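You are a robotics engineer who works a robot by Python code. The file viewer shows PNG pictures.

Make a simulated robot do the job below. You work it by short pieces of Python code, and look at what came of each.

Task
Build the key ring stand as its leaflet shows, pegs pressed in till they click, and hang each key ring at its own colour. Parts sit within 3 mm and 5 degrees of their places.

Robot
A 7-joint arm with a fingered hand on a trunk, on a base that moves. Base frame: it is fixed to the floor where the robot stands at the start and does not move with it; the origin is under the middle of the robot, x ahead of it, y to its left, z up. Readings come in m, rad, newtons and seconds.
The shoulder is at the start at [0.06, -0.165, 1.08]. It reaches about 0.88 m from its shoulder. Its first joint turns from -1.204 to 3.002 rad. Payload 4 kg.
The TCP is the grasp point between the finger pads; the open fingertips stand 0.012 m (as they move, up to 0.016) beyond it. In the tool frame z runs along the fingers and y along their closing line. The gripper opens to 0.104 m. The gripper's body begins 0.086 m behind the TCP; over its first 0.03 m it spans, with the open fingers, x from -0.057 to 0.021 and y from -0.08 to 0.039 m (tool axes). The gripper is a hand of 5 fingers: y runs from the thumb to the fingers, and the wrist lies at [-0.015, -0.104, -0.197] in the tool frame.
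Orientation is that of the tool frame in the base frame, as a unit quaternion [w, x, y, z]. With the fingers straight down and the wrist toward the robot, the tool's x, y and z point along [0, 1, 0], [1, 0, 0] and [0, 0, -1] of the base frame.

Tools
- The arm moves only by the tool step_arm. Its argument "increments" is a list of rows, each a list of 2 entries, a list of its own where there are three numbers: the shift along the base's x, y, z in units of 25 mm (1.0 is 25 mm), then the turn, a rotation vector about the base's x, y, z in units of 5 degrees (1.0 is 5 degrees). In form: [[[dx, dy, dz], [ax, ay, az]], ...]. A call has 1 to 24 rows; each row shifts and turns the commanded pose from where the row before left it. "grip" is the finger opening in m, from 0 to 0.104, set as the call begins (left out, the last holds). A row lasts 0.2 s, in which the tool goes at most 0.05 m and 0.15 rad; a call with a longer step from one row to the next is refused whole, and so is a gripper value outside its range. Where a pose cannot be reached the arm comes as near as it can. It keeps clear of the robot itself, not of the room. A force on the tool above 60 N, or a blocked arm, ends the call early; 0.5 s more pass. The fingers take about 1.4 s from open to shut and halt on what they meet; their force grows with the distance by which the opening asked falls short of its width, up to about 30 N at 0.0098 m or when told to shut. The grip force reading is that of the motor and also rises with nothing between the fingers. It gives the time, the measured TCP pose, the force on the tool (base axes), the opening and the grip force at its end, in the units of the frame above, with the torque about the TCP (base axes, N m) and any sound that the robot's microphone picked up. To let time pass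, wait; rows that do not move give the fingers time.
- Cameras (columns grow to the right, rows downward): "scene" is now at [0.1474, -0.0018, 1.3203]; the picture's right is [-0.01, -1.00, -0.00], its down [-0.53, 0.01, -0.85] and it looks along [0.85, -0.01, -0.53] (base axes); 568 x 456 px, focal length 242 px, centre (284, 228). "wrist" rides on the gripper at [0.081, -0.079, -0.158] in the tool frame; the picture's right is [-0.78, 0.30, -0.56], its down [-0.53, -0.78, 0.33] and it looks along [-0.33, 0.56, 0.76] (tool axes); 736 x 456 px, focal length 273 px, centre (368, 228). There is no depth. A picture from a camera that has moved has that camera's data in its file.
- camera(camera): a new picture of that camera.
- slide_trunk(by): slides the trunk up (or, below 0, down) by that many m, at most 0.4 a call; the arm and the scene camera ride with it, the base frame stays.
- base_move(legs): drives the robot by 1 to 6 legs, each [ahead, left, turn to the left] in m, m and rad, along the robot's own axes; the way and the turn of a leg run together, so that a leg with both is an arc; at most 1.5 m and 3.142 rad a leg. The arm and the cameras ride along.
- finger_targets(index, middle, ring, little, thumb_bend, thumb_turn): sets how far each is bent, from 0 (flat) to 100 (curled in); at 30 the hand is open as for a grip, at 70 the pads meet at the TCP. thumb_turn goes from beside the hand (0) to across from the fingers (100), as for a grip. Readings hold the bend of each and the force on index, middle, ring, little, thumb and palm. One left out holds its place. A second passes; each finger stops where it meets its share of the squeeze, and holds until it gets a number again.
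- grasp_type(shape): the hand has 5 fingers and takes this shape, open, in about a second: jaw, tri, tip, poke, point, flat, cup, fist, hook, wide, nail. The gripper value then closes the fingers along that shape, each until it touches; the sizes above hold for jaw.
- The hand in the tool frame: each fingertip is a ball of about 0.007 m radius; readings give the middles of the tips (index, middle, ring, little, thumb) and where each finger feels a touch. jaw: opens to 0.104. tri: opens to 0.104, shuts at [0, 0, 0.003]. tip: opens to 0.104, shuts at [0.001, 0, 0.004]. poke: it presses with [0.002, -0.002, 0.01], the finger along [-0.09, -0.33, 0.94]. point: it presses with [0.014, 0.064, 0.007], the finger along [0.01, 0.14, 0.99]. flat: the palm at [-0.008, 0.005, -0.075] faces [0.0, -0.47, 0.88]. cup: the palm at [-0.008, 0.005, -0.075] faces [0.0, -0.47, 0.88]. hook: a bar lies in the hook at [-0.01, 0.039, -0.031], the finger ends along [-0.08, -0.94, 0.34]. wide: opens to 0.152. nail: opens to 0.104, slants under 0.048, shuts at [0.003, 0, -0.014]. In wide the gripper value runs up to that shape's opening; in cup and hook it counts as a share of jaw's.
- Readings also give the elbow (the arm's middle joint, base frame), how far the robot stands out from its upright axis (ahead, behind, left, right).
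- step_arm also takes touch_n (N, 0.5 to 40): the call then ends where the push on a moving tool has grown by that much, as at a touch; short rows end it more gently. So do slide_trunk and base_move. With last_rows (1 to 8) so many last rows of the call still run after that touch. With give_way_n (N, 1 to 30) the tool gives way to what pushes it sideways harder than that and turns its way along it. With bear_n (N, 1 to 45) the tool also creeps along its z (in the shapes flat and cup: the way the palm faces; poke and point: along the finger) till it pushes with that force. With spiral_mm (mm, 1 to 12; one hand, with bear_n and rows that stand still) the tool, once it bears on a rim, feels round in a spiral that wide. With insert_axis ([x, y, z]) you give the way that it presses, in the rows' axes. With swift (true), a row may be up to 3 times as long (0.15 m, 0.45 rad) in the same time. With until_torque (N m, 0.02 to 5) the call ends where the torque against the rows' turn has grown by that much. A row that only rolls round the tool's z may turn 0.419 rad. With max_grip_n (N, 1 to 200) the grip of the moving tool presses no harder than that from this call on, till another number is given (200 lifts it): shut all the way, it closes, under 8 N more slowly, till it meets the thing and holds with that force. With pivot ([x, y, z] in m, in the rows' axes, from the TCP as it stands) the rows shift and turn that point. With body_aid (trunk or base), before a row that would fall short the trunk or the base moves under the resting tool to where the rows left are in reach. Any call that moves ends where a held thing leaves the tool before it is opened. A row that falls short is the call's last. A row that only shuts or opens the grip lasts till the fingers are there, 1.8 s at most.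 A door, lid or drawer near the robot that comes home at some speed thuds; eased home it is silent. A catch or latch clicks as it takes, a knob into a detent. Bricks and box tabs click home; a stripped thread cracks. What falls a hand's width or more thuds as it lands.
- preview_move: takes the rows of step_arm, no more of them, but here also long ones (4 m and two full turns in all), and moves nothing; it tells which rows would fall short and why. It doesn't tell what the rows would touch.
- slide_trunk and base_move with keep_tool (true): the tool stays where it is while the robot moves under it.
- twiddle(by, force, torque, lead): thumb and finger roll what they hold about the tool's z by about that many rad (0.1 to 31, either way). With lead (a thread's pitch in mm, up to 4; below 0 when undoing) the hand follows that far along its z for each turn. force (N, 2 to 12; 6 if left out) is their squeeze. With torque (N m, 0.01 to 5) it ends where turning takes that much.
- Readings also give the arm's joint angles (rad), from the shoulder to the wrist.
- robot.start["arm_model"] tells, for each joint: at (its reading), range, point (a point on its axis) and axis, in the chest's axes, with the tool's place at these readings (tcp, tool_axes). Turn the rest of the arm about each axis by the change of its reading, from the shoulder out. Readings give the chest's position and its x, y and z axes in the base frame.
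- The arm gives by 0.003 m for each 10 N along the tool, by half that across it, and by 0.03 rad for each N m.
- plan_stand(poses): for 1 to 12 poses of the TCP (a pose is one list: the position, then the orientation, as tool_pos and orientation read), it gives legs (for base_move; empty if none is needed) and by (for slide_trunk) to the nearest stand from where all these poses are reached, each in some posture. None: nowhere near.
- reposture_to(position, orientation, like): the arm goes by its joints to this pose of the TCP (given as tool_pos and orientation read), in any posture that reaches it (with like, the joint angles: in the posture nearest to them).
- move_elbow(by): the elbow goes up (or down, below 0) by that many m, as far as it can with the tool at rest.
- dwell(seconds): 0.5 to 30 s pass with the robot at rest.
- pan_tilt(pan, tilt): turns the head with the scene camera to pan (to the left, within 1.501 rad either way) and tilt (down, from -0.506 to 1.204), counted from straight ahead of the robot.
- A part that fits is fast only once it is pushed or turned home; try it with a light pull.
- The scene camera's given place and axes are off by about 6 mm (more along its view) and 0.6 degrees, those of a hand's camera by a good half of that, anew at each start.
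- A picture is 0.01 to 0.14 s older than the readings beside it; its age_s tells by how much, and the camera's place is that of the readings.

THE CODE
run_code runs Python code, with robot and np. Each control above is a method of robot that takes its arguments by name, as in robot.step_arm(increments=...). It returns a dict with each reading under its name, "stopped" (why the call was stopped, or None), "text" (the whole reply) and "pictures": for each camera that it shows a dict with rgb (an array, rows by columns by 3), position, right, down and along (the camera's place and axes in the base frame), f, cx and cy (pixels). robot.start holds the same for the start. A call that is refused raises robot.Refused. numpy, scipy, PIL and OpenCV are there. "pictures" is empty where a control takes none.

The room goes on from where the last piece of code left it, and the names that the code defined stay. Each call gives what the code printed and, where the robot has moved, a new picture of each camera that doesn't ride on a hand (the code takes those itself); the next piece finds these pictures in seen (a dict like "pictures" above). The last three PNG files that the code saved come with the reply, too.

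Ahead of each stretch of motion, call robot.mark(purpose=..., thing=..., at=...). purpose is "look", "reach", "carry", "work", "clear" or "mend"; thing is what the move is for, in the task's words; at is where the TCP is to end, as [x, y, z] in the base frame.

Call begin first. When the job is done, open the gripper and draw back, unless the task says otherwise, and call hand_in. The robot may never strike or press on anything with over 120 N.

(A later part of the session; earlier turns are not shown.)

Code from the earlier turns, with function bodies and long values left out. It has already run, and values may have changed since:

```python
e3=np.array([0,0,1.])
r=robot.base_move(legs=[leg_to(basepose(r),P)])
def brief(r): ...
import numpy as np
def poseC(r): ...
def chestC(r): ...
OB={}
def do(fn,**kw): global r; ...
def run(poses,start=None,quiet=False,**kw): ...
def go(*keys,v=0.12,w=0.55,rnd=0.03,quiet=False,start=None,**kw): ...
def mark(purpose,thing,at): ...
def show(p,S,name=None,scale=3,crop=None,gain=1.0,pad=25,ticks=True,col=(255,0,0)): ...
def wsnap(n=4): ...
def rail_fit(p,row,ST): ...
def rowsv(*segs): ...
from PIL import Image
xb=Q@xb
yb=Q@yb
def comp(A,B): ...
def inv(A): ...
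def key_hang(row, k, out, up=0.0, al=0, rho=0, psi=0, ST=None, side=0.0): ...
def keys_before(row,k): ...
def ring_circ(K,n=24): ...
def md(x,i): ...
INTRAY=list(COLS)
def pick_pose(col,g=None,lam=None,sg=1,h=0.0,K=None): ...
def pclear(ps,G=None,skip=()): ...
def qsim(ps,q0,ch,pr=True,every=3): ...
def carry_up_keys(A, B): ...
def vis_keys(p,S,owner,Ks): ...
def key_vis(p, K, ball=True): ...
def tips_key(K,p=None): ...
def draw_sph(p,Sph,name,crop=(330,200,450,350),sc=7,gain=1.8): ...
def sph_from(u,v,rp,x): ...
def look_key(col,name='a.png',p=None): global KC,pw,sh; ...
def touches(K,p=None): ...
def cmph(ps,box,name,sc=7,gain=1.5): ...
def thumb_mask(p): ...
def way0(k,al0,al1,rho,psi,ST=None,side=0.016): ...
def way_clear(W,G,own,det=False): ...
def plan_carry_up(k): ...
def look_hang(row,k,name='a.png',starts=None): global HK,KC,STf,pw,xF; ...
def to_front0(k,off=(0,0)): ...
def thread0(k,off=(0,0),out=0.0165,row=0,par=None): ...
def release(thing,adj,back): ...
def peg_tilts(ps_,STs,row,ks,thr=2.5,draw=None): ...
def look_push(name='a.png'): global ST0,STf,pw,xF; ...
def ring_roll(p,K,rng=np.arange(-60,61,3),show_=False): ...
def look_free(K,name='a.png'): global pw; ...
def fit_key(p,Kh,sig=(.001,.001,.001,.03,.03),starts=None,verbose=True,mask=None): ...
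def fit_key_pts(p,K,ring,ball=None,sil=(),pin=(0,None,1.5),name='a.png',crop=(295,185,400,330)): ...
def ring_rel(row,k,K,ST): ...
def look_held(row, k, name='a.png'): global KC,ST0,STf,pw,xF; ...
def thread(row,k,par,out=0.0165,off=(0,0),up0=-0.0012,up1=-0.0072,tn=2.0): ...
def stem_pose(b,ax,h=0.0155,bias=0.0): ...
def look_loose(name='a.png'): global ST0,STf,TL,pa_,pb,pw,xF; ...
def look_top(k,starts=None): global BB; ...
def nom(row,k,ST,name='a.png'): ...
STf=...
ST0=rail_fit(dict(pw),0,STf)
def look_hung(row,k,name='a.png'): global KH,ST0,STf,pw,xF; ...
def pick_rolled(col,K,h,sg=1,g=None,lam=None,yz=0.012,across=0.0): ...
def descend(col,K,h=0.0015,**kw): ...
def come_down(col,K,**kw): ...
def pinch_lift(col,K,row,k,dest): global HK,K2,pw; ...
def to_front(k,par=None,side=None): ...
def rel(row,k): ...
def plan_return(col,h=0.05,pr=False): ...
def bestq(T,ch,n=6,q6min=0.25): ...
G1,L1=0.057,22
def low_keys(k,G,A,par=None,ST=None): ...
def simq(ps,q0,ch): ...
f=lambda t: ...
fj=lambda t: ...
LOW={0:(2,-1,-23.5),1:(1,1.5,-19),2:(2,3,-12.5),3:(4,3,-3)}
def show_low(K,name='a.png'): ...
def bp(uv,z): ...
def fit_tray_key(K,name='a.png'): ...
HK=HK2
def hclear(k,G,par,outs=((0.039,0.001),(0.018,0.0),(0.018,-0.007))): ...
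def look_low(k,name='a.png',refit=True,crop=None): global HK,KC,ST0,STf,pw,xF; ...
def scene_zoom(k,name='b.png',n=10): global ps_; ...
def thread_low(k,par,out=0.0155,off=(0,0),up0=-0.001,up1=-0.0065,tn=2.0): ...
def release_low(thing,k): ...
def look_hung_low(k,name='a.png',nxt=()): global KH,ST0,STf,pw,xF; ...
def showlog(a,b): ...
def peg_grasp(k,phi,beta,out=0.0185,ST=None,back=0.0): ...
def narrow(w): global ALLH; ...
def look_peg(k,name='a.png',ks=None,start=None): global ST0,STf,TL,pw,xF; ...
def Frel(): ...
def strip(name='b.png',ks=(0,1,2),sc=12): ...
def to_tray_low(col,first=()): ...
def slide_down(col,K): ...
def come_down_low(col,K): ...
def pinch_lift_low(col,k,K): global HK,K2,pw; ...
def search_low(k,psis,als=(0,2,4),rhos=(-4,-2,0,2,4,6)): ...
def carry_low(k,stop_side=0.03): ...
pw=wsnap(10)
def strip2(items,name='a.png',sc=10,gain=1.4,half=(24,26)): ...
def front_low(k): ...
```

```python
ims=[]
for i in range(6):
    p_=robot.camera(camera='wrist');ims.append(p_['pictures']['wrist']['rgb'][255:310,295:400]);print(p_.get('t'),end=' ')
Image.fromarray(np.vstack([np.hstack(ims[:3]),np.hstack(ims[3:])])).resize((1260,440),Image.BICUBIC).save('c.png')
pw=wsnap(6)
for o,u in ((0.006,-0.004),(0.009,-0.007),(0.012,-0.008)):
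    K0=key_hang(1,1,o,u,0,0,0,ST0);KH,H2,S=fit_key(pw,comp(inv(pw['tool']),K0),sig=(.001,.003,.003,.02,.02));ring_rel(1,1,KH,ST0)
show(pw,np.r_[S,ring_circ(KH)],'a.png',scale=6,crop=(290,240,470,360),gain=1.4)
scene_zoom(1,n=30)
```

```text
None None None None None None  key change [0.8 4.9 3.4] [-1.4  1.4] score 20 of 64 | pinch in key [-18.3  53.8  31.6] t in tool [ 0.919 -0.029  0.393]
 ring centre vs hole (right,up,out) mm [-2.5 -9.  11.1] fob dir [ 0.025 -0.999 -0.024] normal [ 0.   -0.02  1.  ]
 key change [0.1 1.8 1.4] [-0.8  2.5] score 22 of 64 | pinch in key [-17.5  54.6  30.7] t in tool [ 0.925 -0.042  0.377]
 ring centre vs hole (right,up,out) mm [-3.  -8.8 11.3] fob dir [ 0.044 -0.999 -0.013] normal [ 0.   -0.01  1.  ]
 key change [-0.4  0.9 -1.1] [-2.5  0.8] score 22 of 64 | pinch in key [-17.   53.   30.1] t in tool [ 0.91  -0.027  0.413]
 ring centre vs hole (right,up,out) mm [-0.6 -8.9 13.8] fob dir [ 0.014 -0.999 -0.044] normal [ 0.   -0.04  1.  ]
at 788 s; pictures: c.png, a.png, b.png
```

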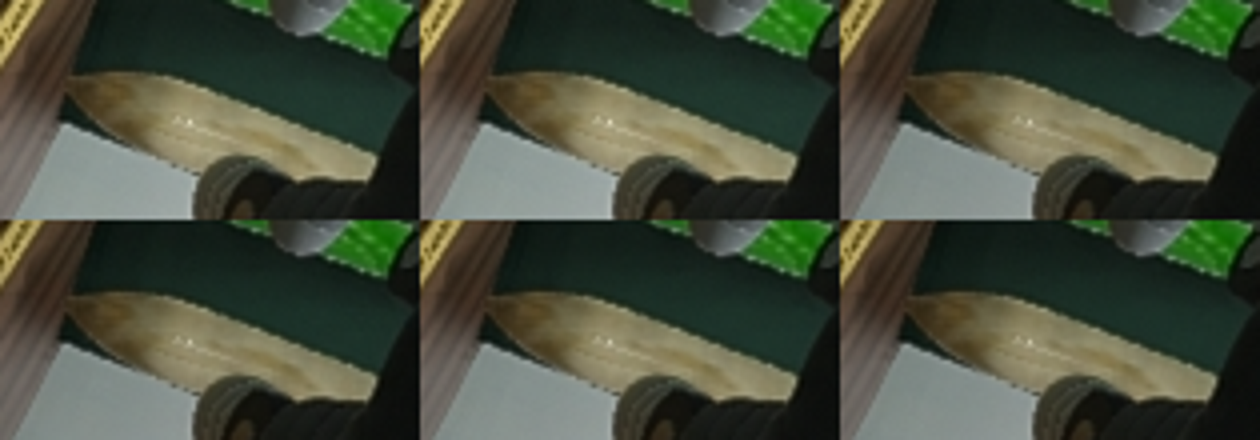

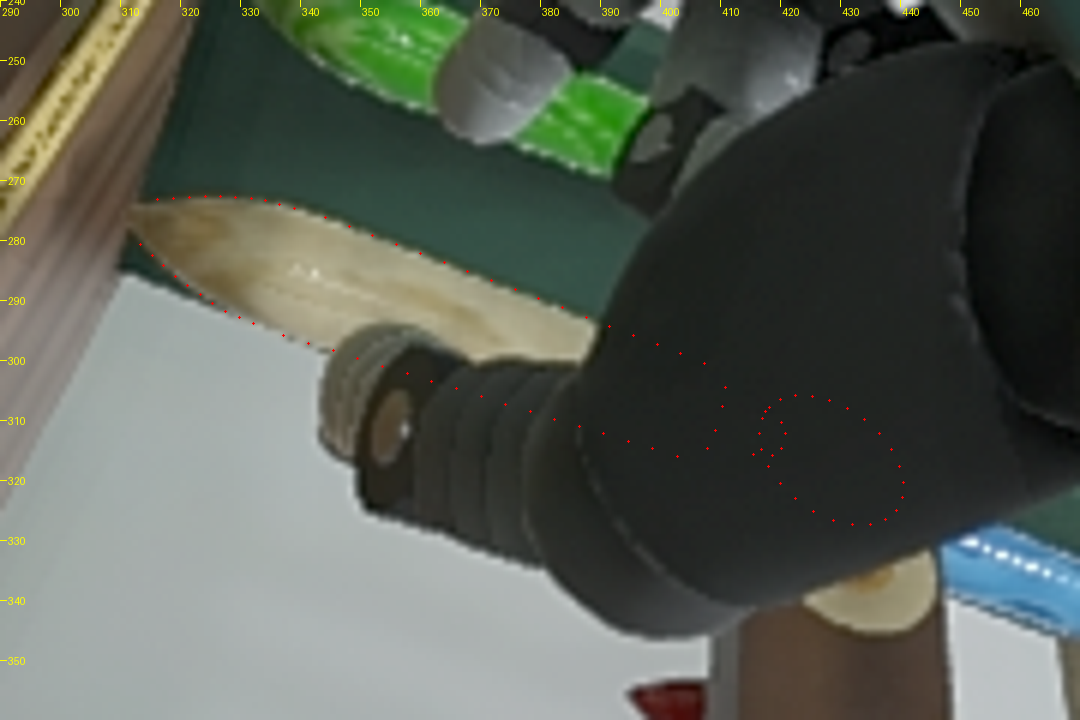

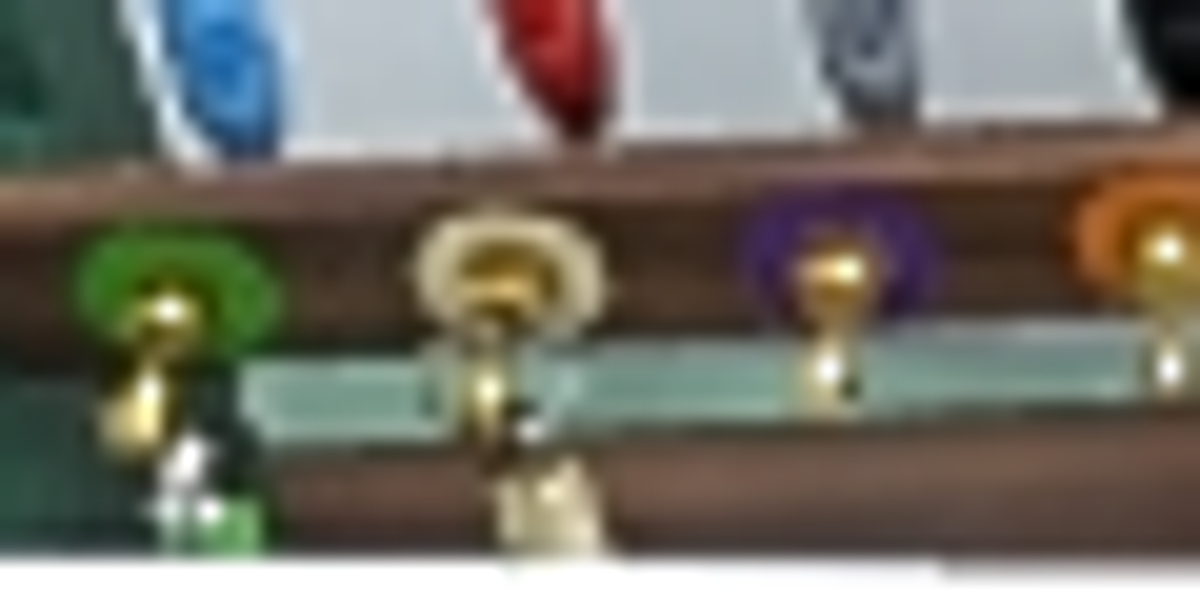

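```python
B=poseC(r)
ps=to_tray_low('purple',first=[(B[0]+xb*0.06-yb*0.006+e3*0.01,B[1])])
if min(pclear(ps))[0]>0.006:
    mark('reach','purple key ring',pick_pose('purple',G1,L1,-1)[0]);run(ps,grip=0.0205,max_grip_n=3.5);K=look_key('purple');scene_zoom(1,n=10)
```

```text
check: n 20 arm (0.028, 'leaflet', 0) hand (0.02, 'leaflet', 0) ikerr 0.0 jmargin 0.28 q end [ 1.    0.81 -0.99  1.05 -1.22  1.72  1.92] elbow [0.902 0.001 1.149]
20 [(0.015, 'key11', 48, 0), (0.02, 'rings', 12, 1), (0.023, 'PR0', 47, 3), (0.027, 'rings', 47, 19)]
   q end [ 0.92  0.76 -0.78  1.05 -1.35  1.8   1.95] elbow [ 0.89 -0.    1.13] ikerr 0.0001 min clr 0.028 min q6 0.64 margin 0.20 min elbow z 1.02
stopped None | tcpC [0.7568 0.23   0.9499] F [-0.5755  0.5646 -0.2   ] M [ 0.0494 -0.0276 -0.03  ] w 0.0197 gf 0.0
  axesC [-0.024 -0.917  0.398] [-0.998  0.042  0.036] [-0.05  -0.396 -0.917] q [0.911, 0.771, -0.791, 1.086, -1.344, 1.789, 1.969]
  ff [0.0, 0.0, 0.0, 0.0, 0.0, 0.0] bend [61.0, 93.0, 95.0, 96.0, 62.0, 100.0] baseC [ 0.5019 -0.2756] 90.3 chestz 1.2711 elbowC [ 0.8947 -0.0048  1.1259]
  >> joints allow a turn about the tool's z of: [0.873, -0.524]
 tray shift [-1.6 -1.   1.4] sd [0.3 0.3 0.6] score 43 of 128 | own [ 0. -0.] -0.1 score 20 of 64
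 tips in key frame (across, along, above) mm [[20.7, 55.8, 45.1], [-15.5, 55.6, 43.9]]
at 793 s; pictures: scene, a.png, b.png
```

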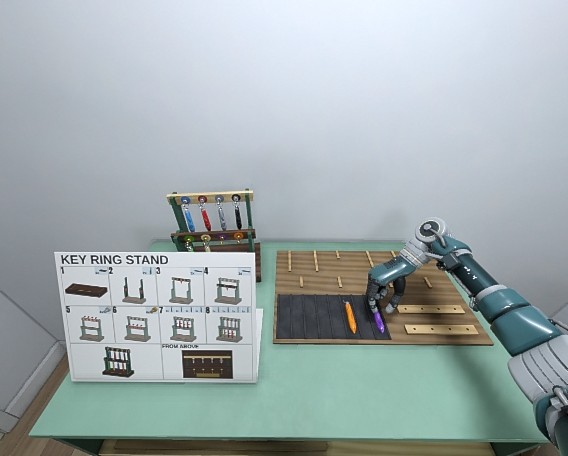

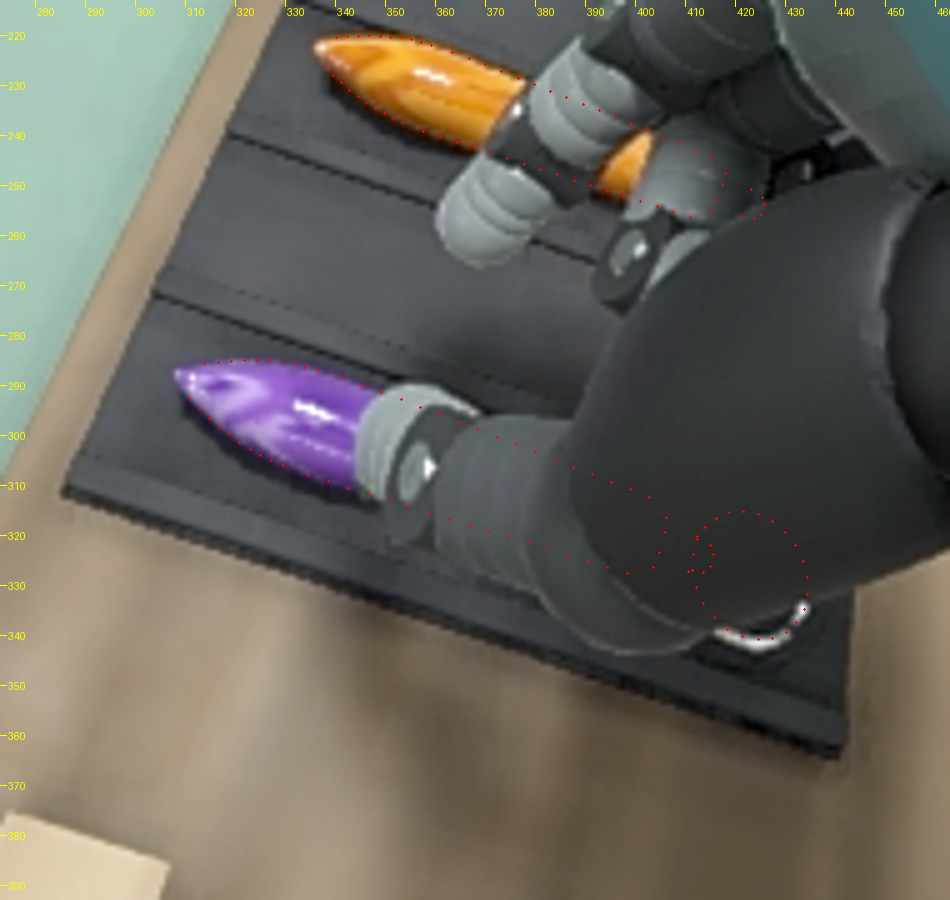

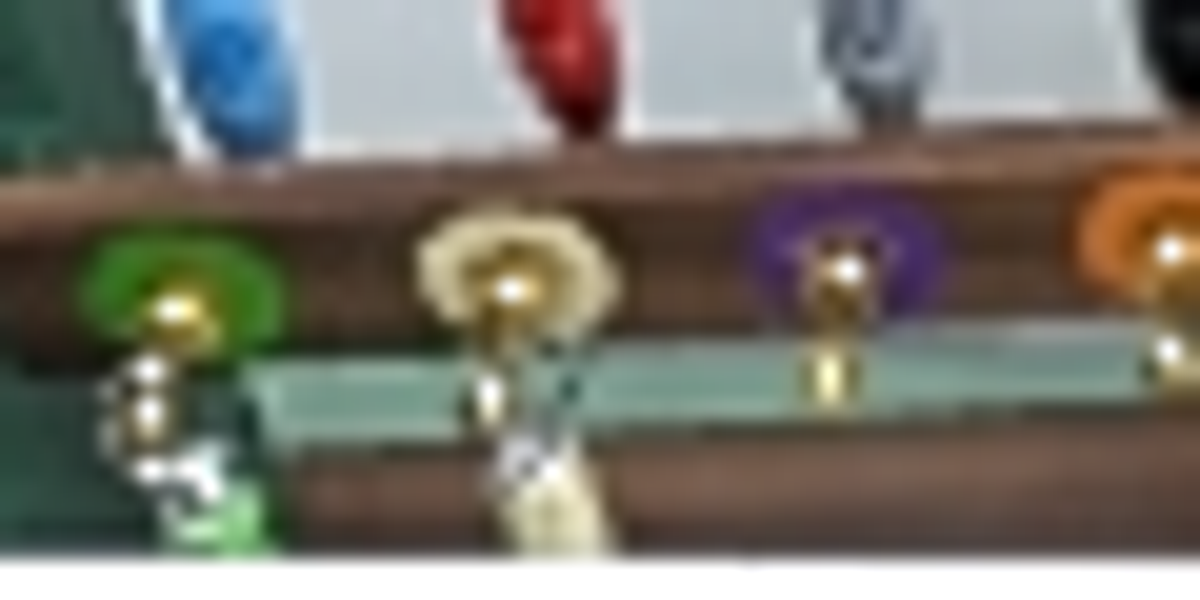

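```python
KW=dict(sg=-1,g=0.0555,lam=L1)
K=come_down_low('purple',K)
Tt=pw['tips'][[0,4]]@pw['tool'][1].T+pw['tool'][0];ac=((Tt-K[0])@K[1])[:,0]
if abs(ac.mean()-0.0015)<0.0025:
    slide_down('purple',K);pw=wsnap(4);tips_key(K);touches(K);K2=fit_tray_key(K)
```

```text
tray shift [ 0.5 -0.8  0.2] sd [0.3 0.3 0.4] score 52 of 128 | own [0.1 0. ] -0.2 score 27 of 64
 tips in key frame (across, along, above) mm [[19.0, 55.5, 14.2], [-17.1, 55.2, 14.0]]
 look diff [ 2.3  0.2 -1.2]
 tips in key frame (across, along, above) mm [[18.4, 55.3, 13.8], [-17.7, 55.2, 13.6]]
stopped None | tcpC [0.7496 0.2302 0.9067] F [ 0.0944 -0.7008  0.7   ] M [ 0.0027 -0.0096  0.02  ] w 0.0197 gf 0.2
  axesC [-0.034 -0.916  0.4  ] [-0.999  0.043  0.012] [-0.028 -0.399 -0.917] q [0.878, 0.731, -0.827, 1.03, -1.389, 1.728, 1.915]
  ff [0.0, 0.0, 0.0, 0.1, 0.0, 0.1] bend [61.0, 93.0, 95.0, 96.0, 62.0, 100.0] baseC [ 0.5019 -0.2756] 90.3 chestz 1.2711 elbowC [ 0.882  -0.0015  1.1148]
  >> joints allow a turn about the tool's z of: [0.873, -0.524]
 tips in key frame (across, along, above) mm [[28.9, 55.4, 1.9], [-7.2, 55.2, 1.6]]
 own [-6.7 -0.3] -6.0 score 29
 tips in key frame (across, along, above) mm [[21.0, 57.4, 1.9], [-14.9, 53.4, 1.6]]
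at 796 s; pictures: scene, a.png
```

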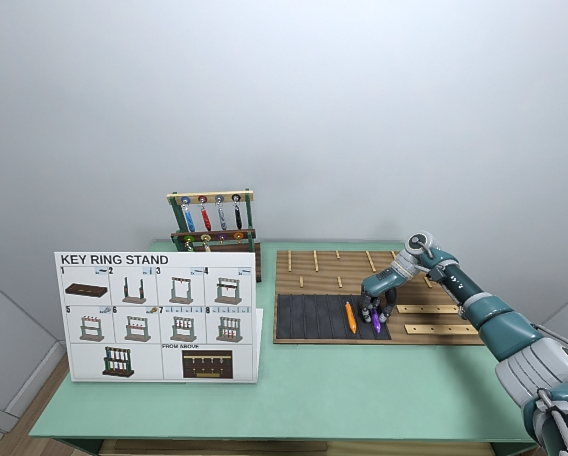

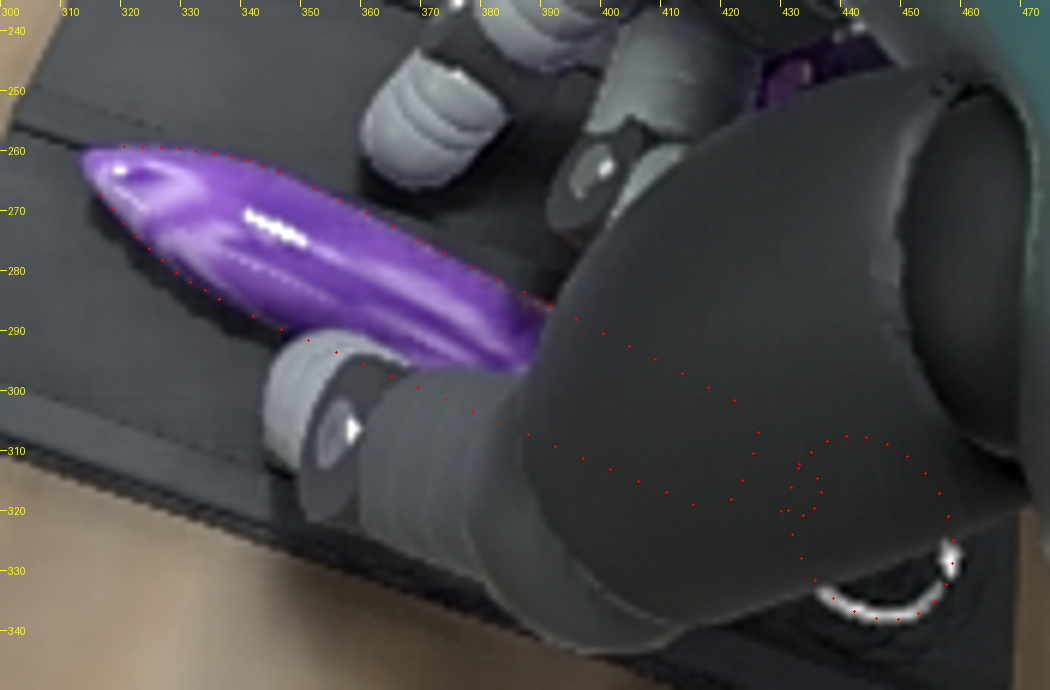

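```python
do('step_arm',increments=rowsv((-e3*0.0008,1)));print(r['finger forces'],poseC(r)[0])
pinch_lift_low('purple',2,K2)
```

```text
[0.1, 0.0, 0.1, 0.1, 0.0, 0.0] [0.7498 0.2299 0.9065]
 closed None 0.0067 [4.0, 0.0, 0.0, 0.0, 4.9, 0.0] [[0.0008, 0.0073, 0.0051], None, None, None, [-0.0011, -0.0093, 0.0048]]
 own [-3.  -1.1] 6.5 score 26
 tips in key frame (across, along, above) mm [[12.6, 55.2, 3.5], [-12.5, 55.2, 1.0]]
   index touch in key frame [ 8.9 55.3  1. ] F 4.0
   thumb touch in key frame [-7.8 54.2  0.4] F 4.9
stopped None | tcpC [0.7509 0.2295 0.9253] F [-0.4121 -0.0127 -0.7   ] M [ 0.0082 -0.0289 -0.02  ] w 0.0064 gf 3.6
  axesC [-0.032 -0.917  0.397] [-0.999  0.04   0.01 ] [-0.025 -0.396 -0.918] q [0.874, 0.738, -0.78, 1.07, -1.401, 1.763, 1.955]
  ff [4.3, 0.0, 0.0, 0.0, 4.2, 0.0] bend [65.0, 98.0, 99.0, 100.0, 68.0, 100.0] baseC [ 0.5018 -0.2756] 90.3 chestz 1.2717 elbowC [ 0.8835 -0.0061  1.1174]
  >> touch: [[0.0, 0.0073, 0.0053], -, -, -, [-0.0005, -0.009, 0.0062]] | joints allow a turn about the tool's z of: [0.873, -0.524]
 key change [0.  0.1 0.1] [1.7 0.8] score 26 of 64 | pinch in key [-0.1 54.8  1.8] t in tool [ 0.936 -0.061  0.347]
 tips in key frame (across, along, above) mm [[13.8, 54.8, 2.5], [-12.5, 55.1, 1.7]]
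   index touch in key frame [ 8.8 54.4  0.4] F 4.3
   thumb touch in key frame [-7.4 55.2 -0.8] F 4.2
at 798 s; pictures: scene, b.png, a.png
```

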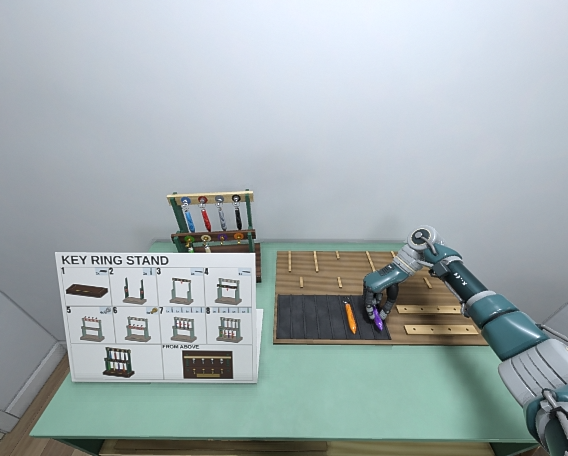

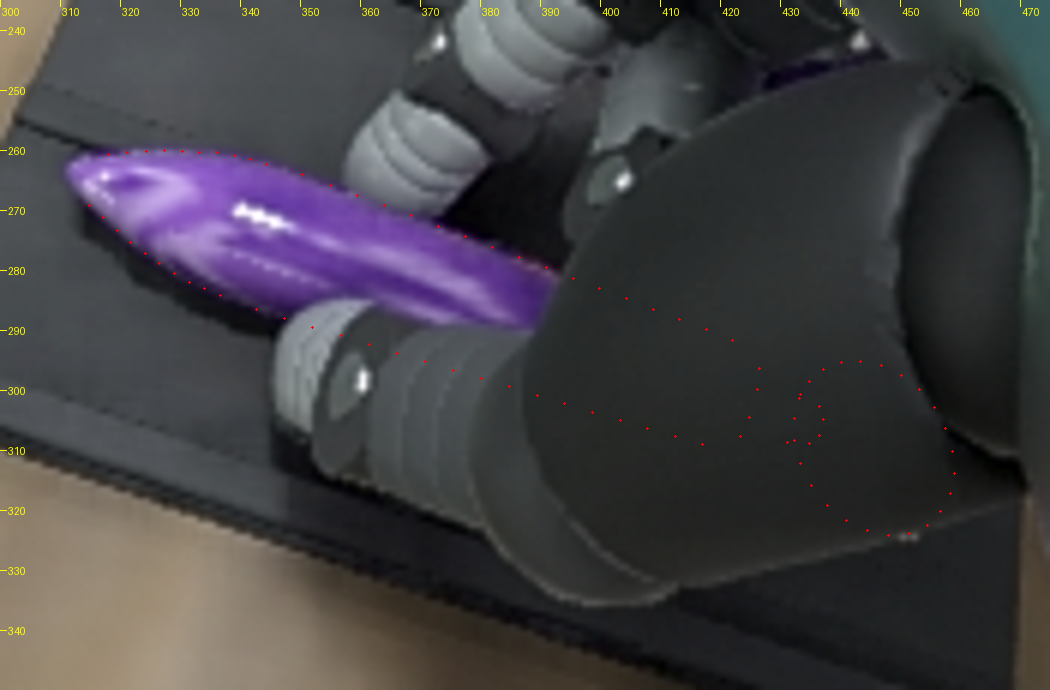

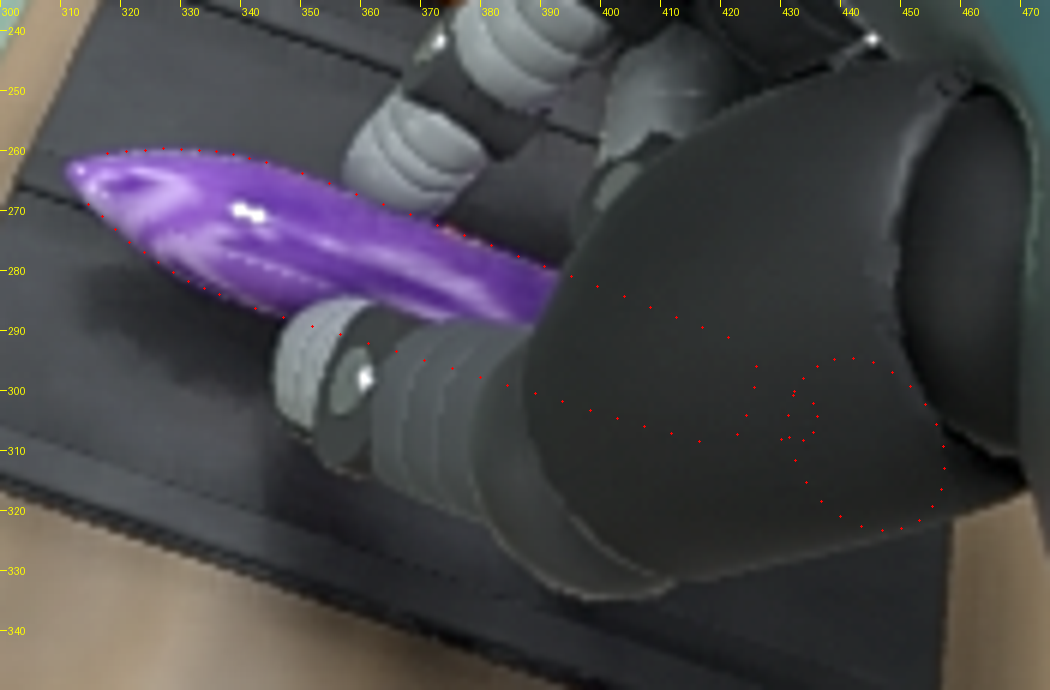

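```python
INTRAY.remove('purple');keys_before(1,2);G=inv(HK)
OB['key11']=(OB['key11'][0]+yb*0.003,)+OB['key11'][1:]
search_low(2,(-10,-12,-14,-16))
```

```text
-10 [((0.002, 'leaflet', 0, 0), 0, 6), ((-0.0, 'leaflet', 0, 0), 0, 4), ((-0.0, 'leaflet', 0, 0), 2, 6)]
-12 [((0.007, 'leaflet', 0, 0), 0, 4), ((0.007, 'key11', 24, 1), 0, 6), ((0.007, 'key11', 24, 2), 2, 6)]
-14 [((0.011, 'rings', 12, 2), 0, 2), ((0.01, 'leaflet', 0, 0), 0, 0), ((0.01, 'leaflet', 0, 0), 2, 2)]
-16 [((0.012, 'rings', 12, 2), 2, -2), ((0.012, 'rings', 12, 2), 0, -4), ((0.011, 'rings', 12, 2), 4, 0)]
at 798 s; pictures: none, as the robot has not moved
```

```python
LOW[2]=(2,1.5,-14.5)
ps,c=carry_low(2,0.022)
Th=comp(key_hang(1,2,0.040,0,*LOW[2]),G);simq(ps+[Th],r['joint angles'],chestC(r));print(pclear([Th],G))
if c>0.006:
    run(ps);look_low(2,refit=False);scene_zoom(2)
```

```text
check: n 20 arm (0.037, 'leaflet', 19) hand (0.021, 'rings', 18) ikerr 0.0 jmargin 0.26 q end [ 0.74  0.28 -0.97  1.42 -1.87  0.42  1.34] elbow [0.746 0.017 1.033]
20 [(0.013, 'fob-bp3', -1, 15), (0.019, 'fob-bp3', -1, 16), (0.02, 'fob-bp2', -1, 17), (0.02, 'fob-bp3', -1, 14)]
   q end [ 0.66  0.22 -0.83  1.42 -1.92  0.52  1.26] elbow [0.73 0.   1.01] ikerr 0.0001 min clr 0.037 min q6 0.52 margin 0.24 min elbow z 1.01
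   q end [ 0.68  0.16 -0.84  1.36 -1.95  0.5   1.27] elbow [0.71 0.01 1.02] ikerr 0.0001 min clr 0.022 min q6 0.50 margin 0.24 min elbow z 1.01
[(0.012, 'fob-bp2', -1, 0)]
stopped None | tcpC [0.3495 0.3677 0.9736] F [-0.3976  0.3032  0.3   ] M [0.   0.   0.02] w 0.0072 gf 3.7
  axesC [ 0.054 -0.384 -0.922] [-0.934 -0.346  0.09 ] [-0.354  0.856 -0.378] q [0.658, 0.222, -0.831, 1.424, -1.923, 0.508, 1.265]
  ff [3.7, 0.0, 0.0, 0.0, 4.0, 0.0] bend [65.0, 98.0, 99.0, 100.0, 67.0, 100.0] baseC [ 0.5018 -0.2756] 90.3 chestz 1.2731 elbowC [ 0.7251 -0.0004  1.0145]
  >> touch: [[-0.0001, 0.0068, 0.0058], -, -, -, [0.0005, -0.0079, 0.005]] | joints allow a turn about the tool's z of: [1.047, -3.84]
 base shift [-0.4  0.4  1.4] yaw -0.0 sway 0.2 rock L,R [-0.04 -0.01] score 137
 ring centre vs hole (right,up,out) mm [20.7  3.1 44.2] fob dir [-0.018 -0.999  0.04 ] normal [0.25 0.03 0.97]
at 803 s; pictures: scene, a.png, b.png
```

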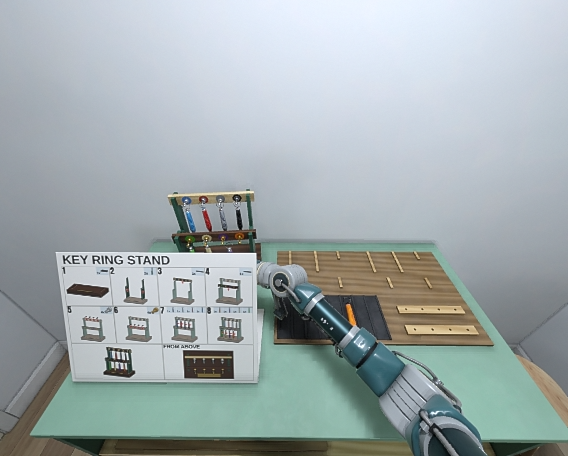

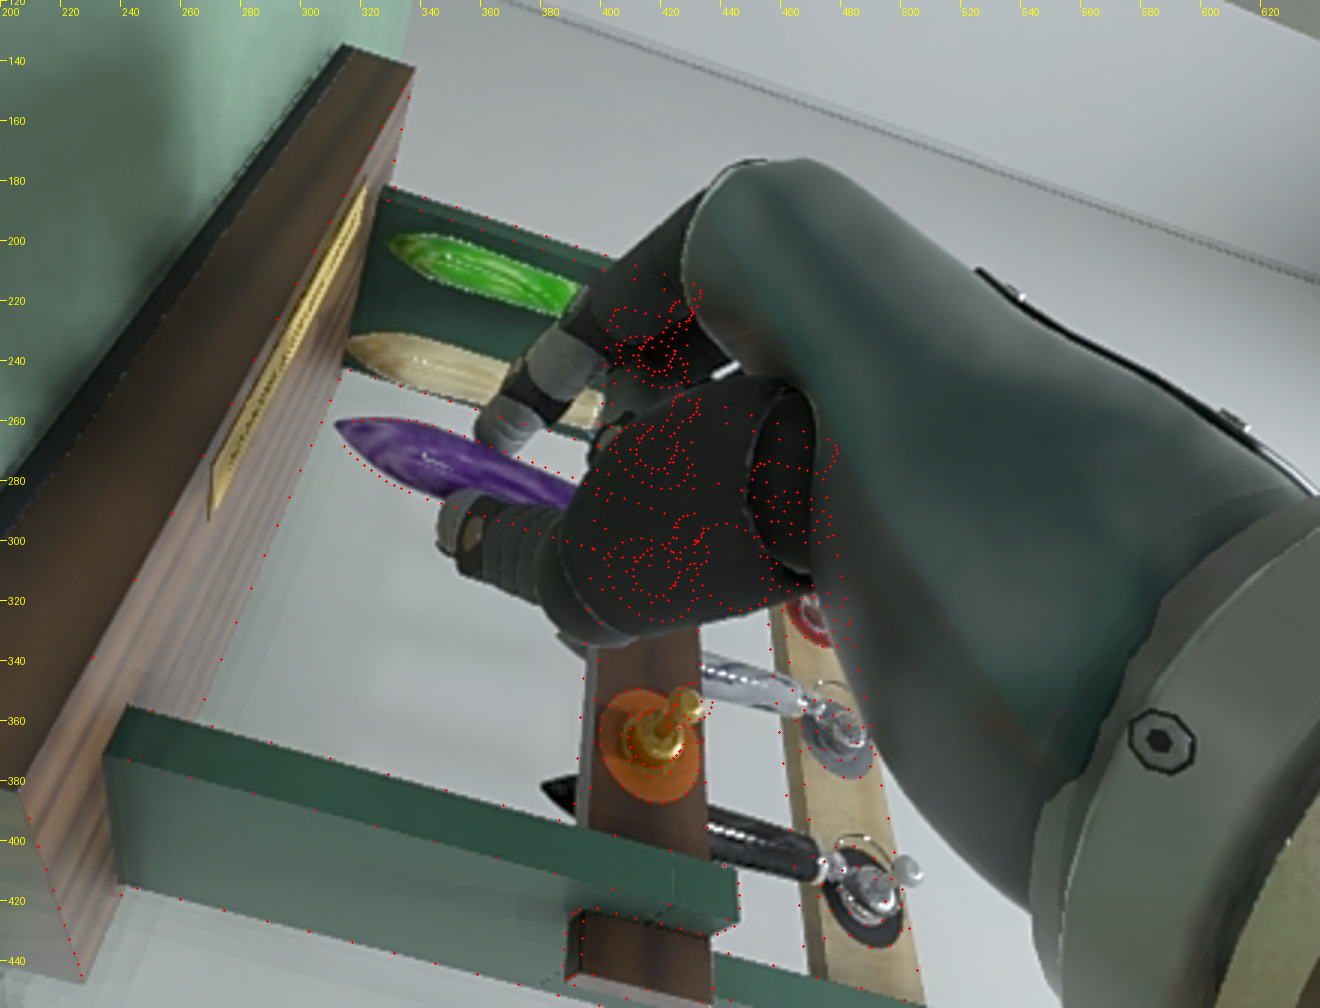

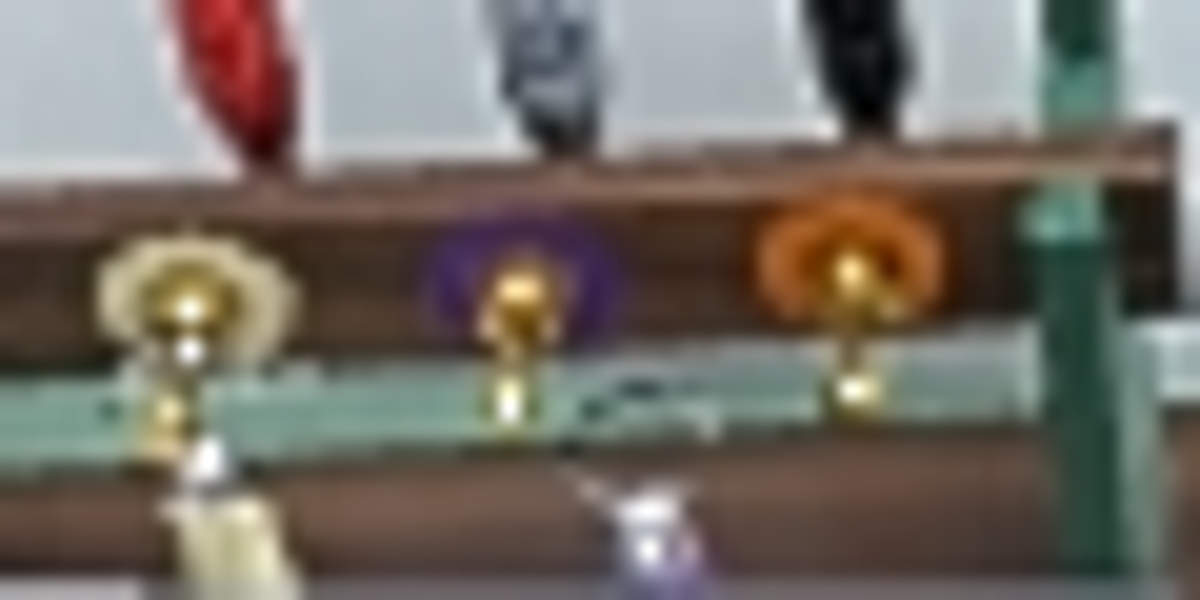

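```python
pw=wsnap(10);KC,HK,S=fit_key(pw,HK,sig=(.0007,.0007,.0007,.004,.03));ring_rel(1,2,KC,STf);show_low(KC,'b.png')
q=dict(pw);STa=rail_fit(q,1,STf);STb=rail_fit(dict(pw),0,STf)
peg_tilts([pw],[STa],1,[3]);peg_tilts([pw],[STb],0,[3])
PW_or1=(dict(pw),STa,STb)
strip2([(1,3,STa),(0,3,STb)],sc=13)
```

```text
key change [-0.3 -0.8 -0.5] [ 0.  -3.2] score 20 of 64 | pinch in key [ 0.2 55.6  2.3] t in tool [ 0.937 -0.006  0.349]
 ring centre vs hole (right,up,out) mm [24.4  3.7 42.7] fob dir [-0.071 -0.996  0.054] normal [0.25 0.03 0.97]
fit med|res| px [(0.3, 45)]
 change [-0.   0.1 -0.2] mm [ 0.14 -0.15  0.01] deg  sd [0.4 0.9 0.5] [0.33 0.22 0.32]
fit med|res| px [(0.4, 54)]
 change [-0.2  0.2  0. ] mm [ 0.11 -0.1  -0.07] deg  sd [0.6 1.  0.7] [0.33 0.27 0.3 ]
1 3 tilt right,up deg [ 2.7 -4.6] sd [0.9 0.9] base [-0. -0.  0.] score 32 of 53
0 3 tilt right,up deg [ 1.2 -5.3] sd [0.8 1.2] base [-0.1  0.   0.2] score 33 of 53
at 803 s; pictures: b.png, a.png
```

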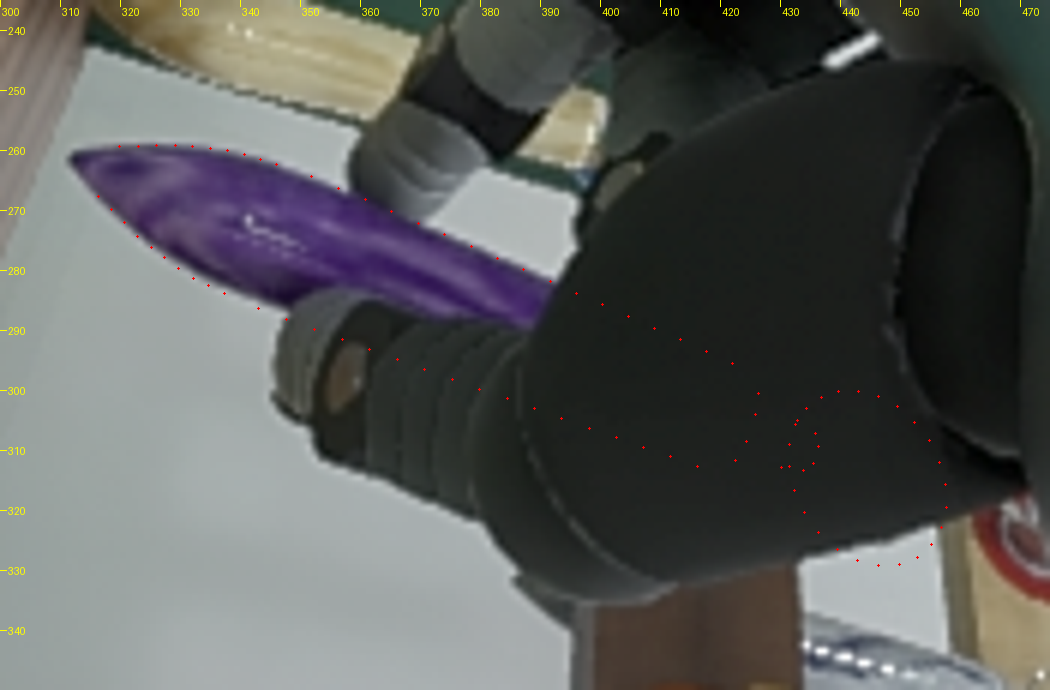

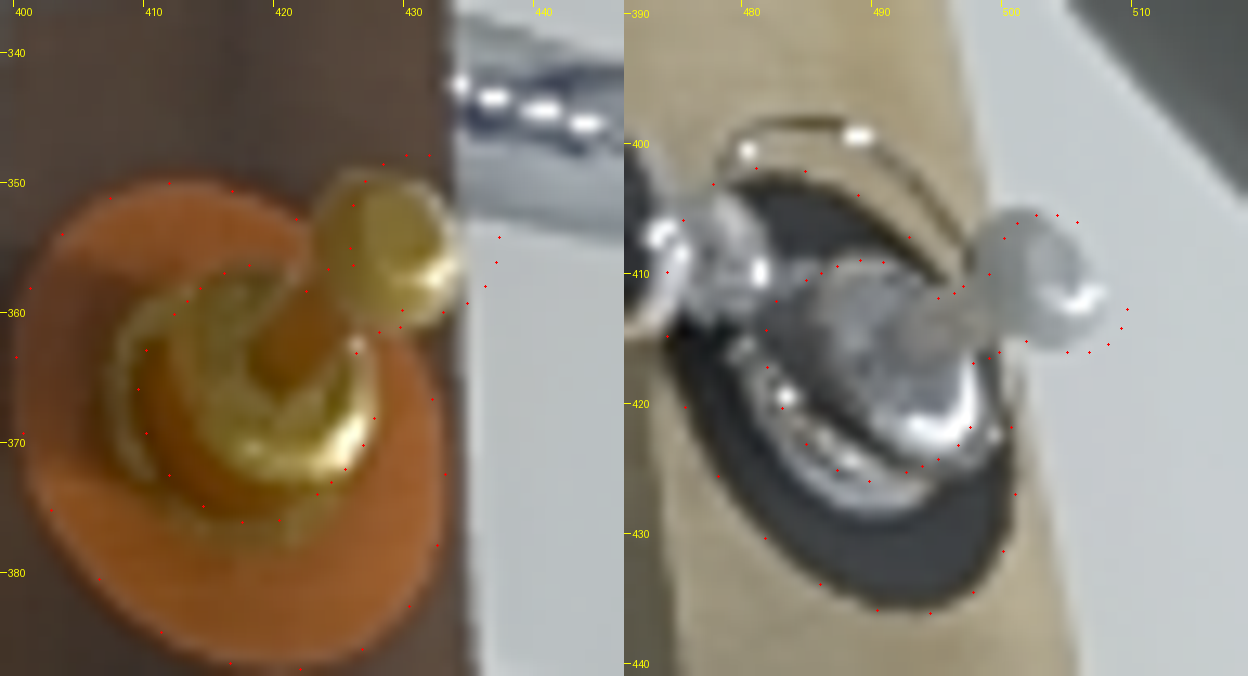

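```python
HK=inv(G);HK=(HK[0]+np.array([0,0.0004,0]),HK[1])
front_low(2)
```

```text
stopped None | tcpC [0.3291 0.3681 0.9698] F [-0.1234  0.069  -0.5   ] M [-0.0192 -0.0054 -0.01  ] w 0.0091 gf 3.4
  axesC [ 0.054 -0.385 -0.921] [-0.931 -0.352  0.092] [-0.36   0.853 -0.378] q [0.672, 0.175, -0.845, 1.374, -1.923, 0.496, 1.246]
  ff [3.9, 0.0, 0.0, 0.0, 4.0, 0.0] bend [65.0, 98.0, 99.0, 100.0, 65.0, 100.0] baseC [ 0.5019 -0.2756] 90.3 chestz 1.2731 elbowC [0.7103 0.0043 1.0178]
  >> touch: [[0.0014, 0.0066, 0.0058], -, -, -, [0.0017, -0.0074, 0.004]] | joints allow a turn about the tool's z of: [0.873, -3.84]
 base shift [-1.6  0.5  2.3] yaw 0.02 sway 0.1 rock L,R [-0.38  0.08] score 100
 ring centre vs hole (right,up,out) mm [ 0.5  0.5 40.4] fob dir [-0.018 -0.999  0.041] normal [0.25 0.04 0.97]
at 805 s; pictures: scene, a.png, b.png
```

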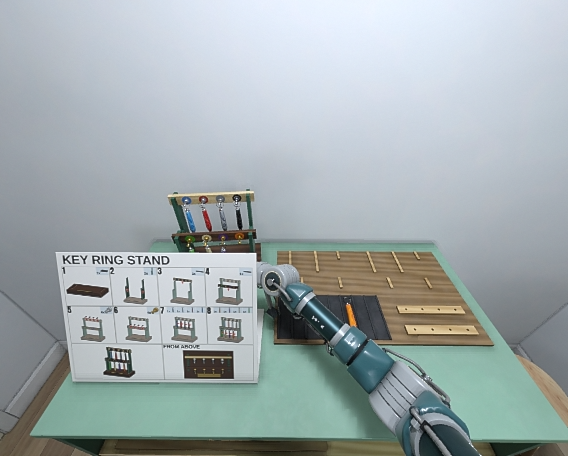

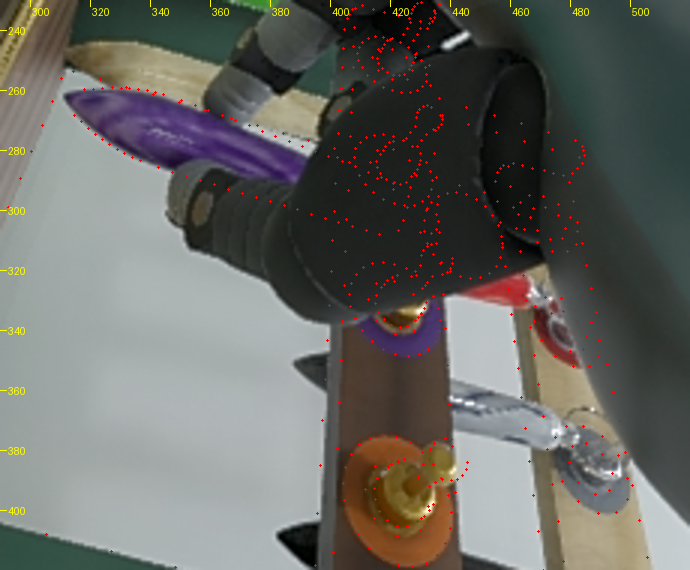

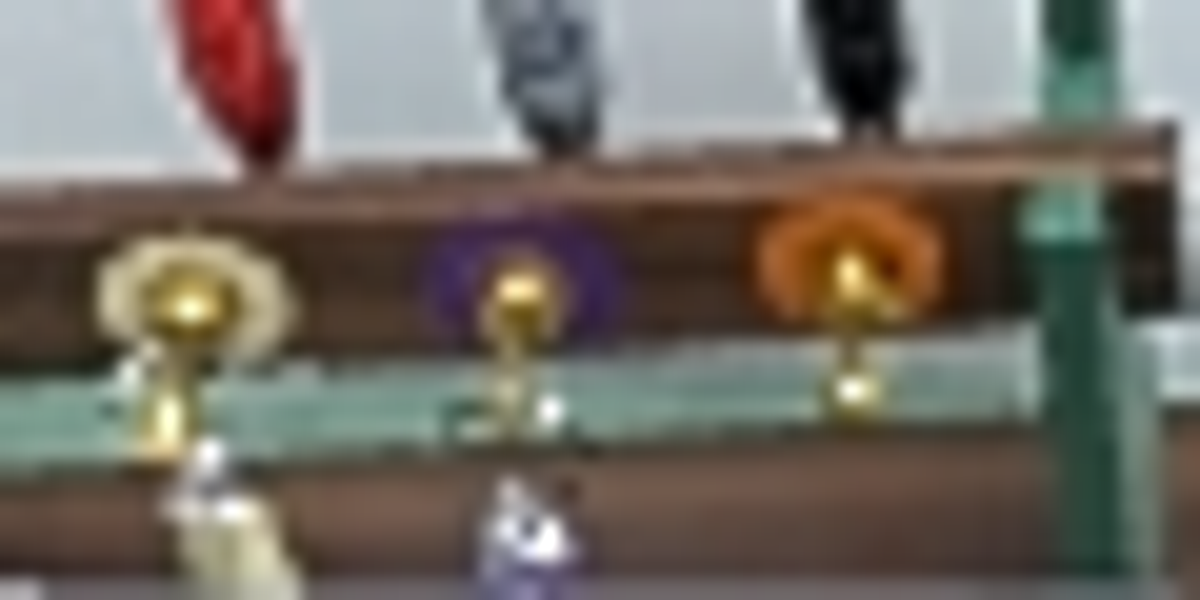

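```python
thread_low(2,(2,1,-14),out=0.017,up1=-0.007)
```

```text
[(0.008, 'fob-bp2', -1, 1), (0.009, 'fob-bp2', -1, 0)]
stopped None | tcpC [0.3269 0.3964 0.9625] F [ 0.3431 -0.1108  0.2   ] M [ 0.0316 -0.0015 -0.02  ] w 0.0078 gf 3.2
  axesC [ 0.06  -0.361 -0.931] [-0.936 -0.345  0.073] [-0.348  0.866 -0.358] q [0.71, 0.127, -0.841, 1.241, -1.815, 0.466, 1.093]
  ff [3.5, 0.1, 0.0, 0.0, 4.0, 0.0] bend [65.0, 98.0, 99.0, 100.0, 66.0, 100.0] baseC [ 0.5019 -0.2756] 90.3 chestz 1.2731 elbowC [0.695  0.0201 1.0257]
  >> touch: [[-0.0001, 0.0058, 0.0063], -, -, -, [0.0, -0.0075, 0.0047]] | joints allow a turn about the tool's z of: [0.873, -3.84]
 base shift [-2.  -0.7  0.7] yaw 0.05 sway 0.24 rock L,R [-0.45 -0.06] score 88
 ring centre vs hole (right,up,out) mm [-1.1 -7.3 16. ] fob dir [-0.008 -1.     0.02 ] normal [0.24 0.02 0.97]
at 807 s; pictures: scene, a.png, b.png
```

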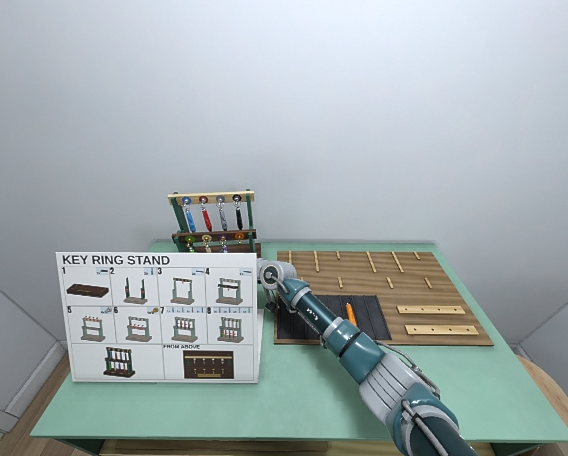

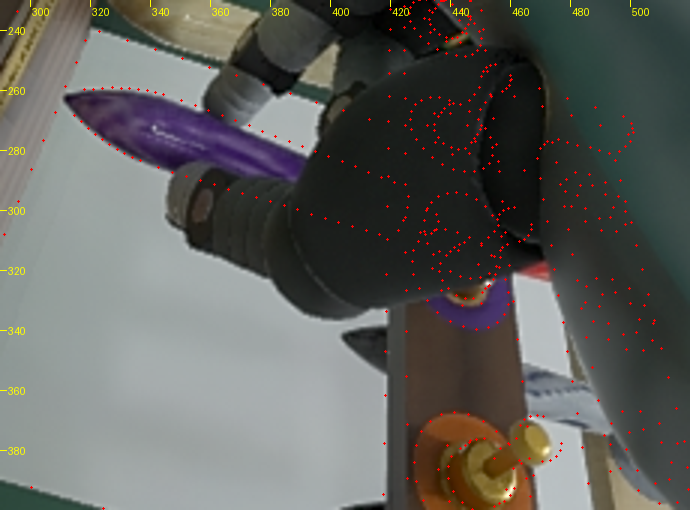

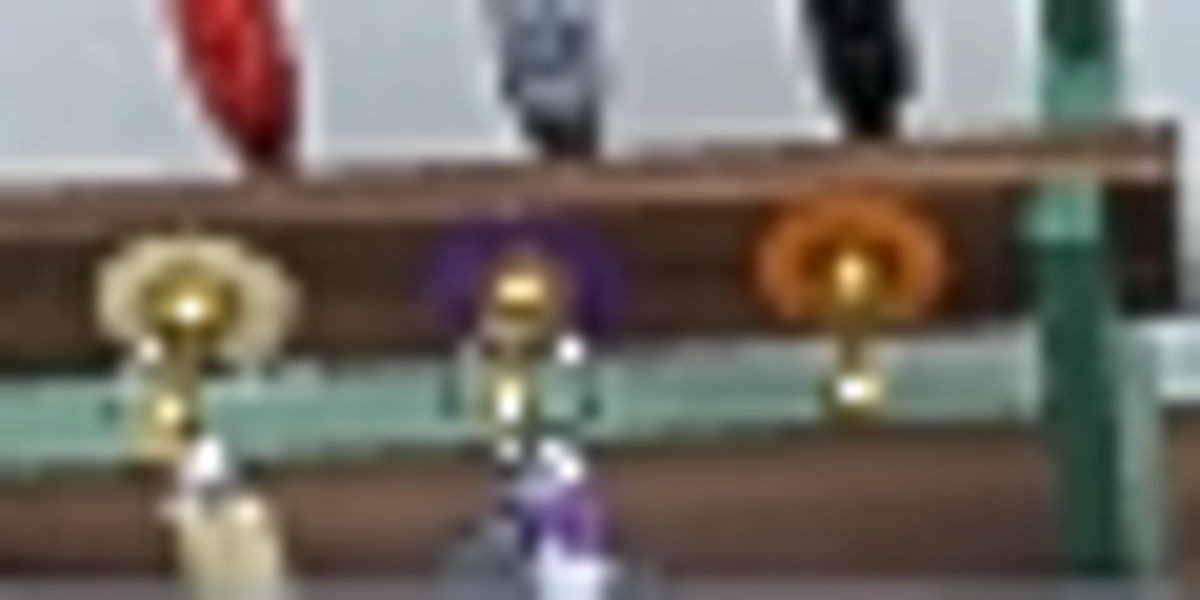

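```python
do('step_arm',increments=rowsv((-e3*0.0004+xb*0.0007,1)))
release_low('purple key ring',2)
look_hung_low(2,nxt=(3,));scene_zoom(2)
PW_or2=(dict(pw),ST0)
```

```text
stopped None | tcpC [0.3438 0.3714 0.9653] F [0.6064 0.7952 0.4   ] M [-0.0247  0.0138  0.    ] w 0.0259 gf 0.1
  axesC [ 0.06  -0.364 -0.929] [-0.936 -0.344  0.074] [-0.347  0.865 -0.361] q [0.654, 0.199, -0.84, 1.384, -1.909, 0.478, 1.208]
  ff [0.0, 0.0, 0.0, 0.0, 0.1, 0.1] bend [59.0, 93.0, 95.0, 96.0, 58.0, 100.0] baseC [ 0.5019 -0.2756] 90.3 chestz 1.2731 elbowC [0.7203 0.0003 1.0139]
  >> joints allow a turn about the tool's z of: [0.873, -3.84]
 base shift [-0.1  0.4  0.9] yaw 0.06 sway 0.12 rock L,R [-0.16  0.06] score 121
 key change [-0.3 -1.1 -3. ] [-0.  -1.7] score 21 of 64 | pinch in key [-13.9  52.7  30.2] t in tool [ 0.928 -0.044  0.369]
 ring centre vs hole (right,up,out) mm [ 2.1 -6.8 13.5] fob dir [-0.03 -1.   -0.  ] normal [-0. -0.  1.]
fit med|res| px [(0.39, 40)]
 change [ 0.7 -0.7 -0.8] mm [ 0.11 -0.31 -0.06] deg  sd [0.4 0.9 0.6] [0.33 0.24 0.33]
1 3 tilt right,up deg [ 2.3 -4.9] sd [0.8 0.9] base [0.1 0.1 0. ] score 37 of 53
at 810 s; pictures: scene, a.png, b.png
```

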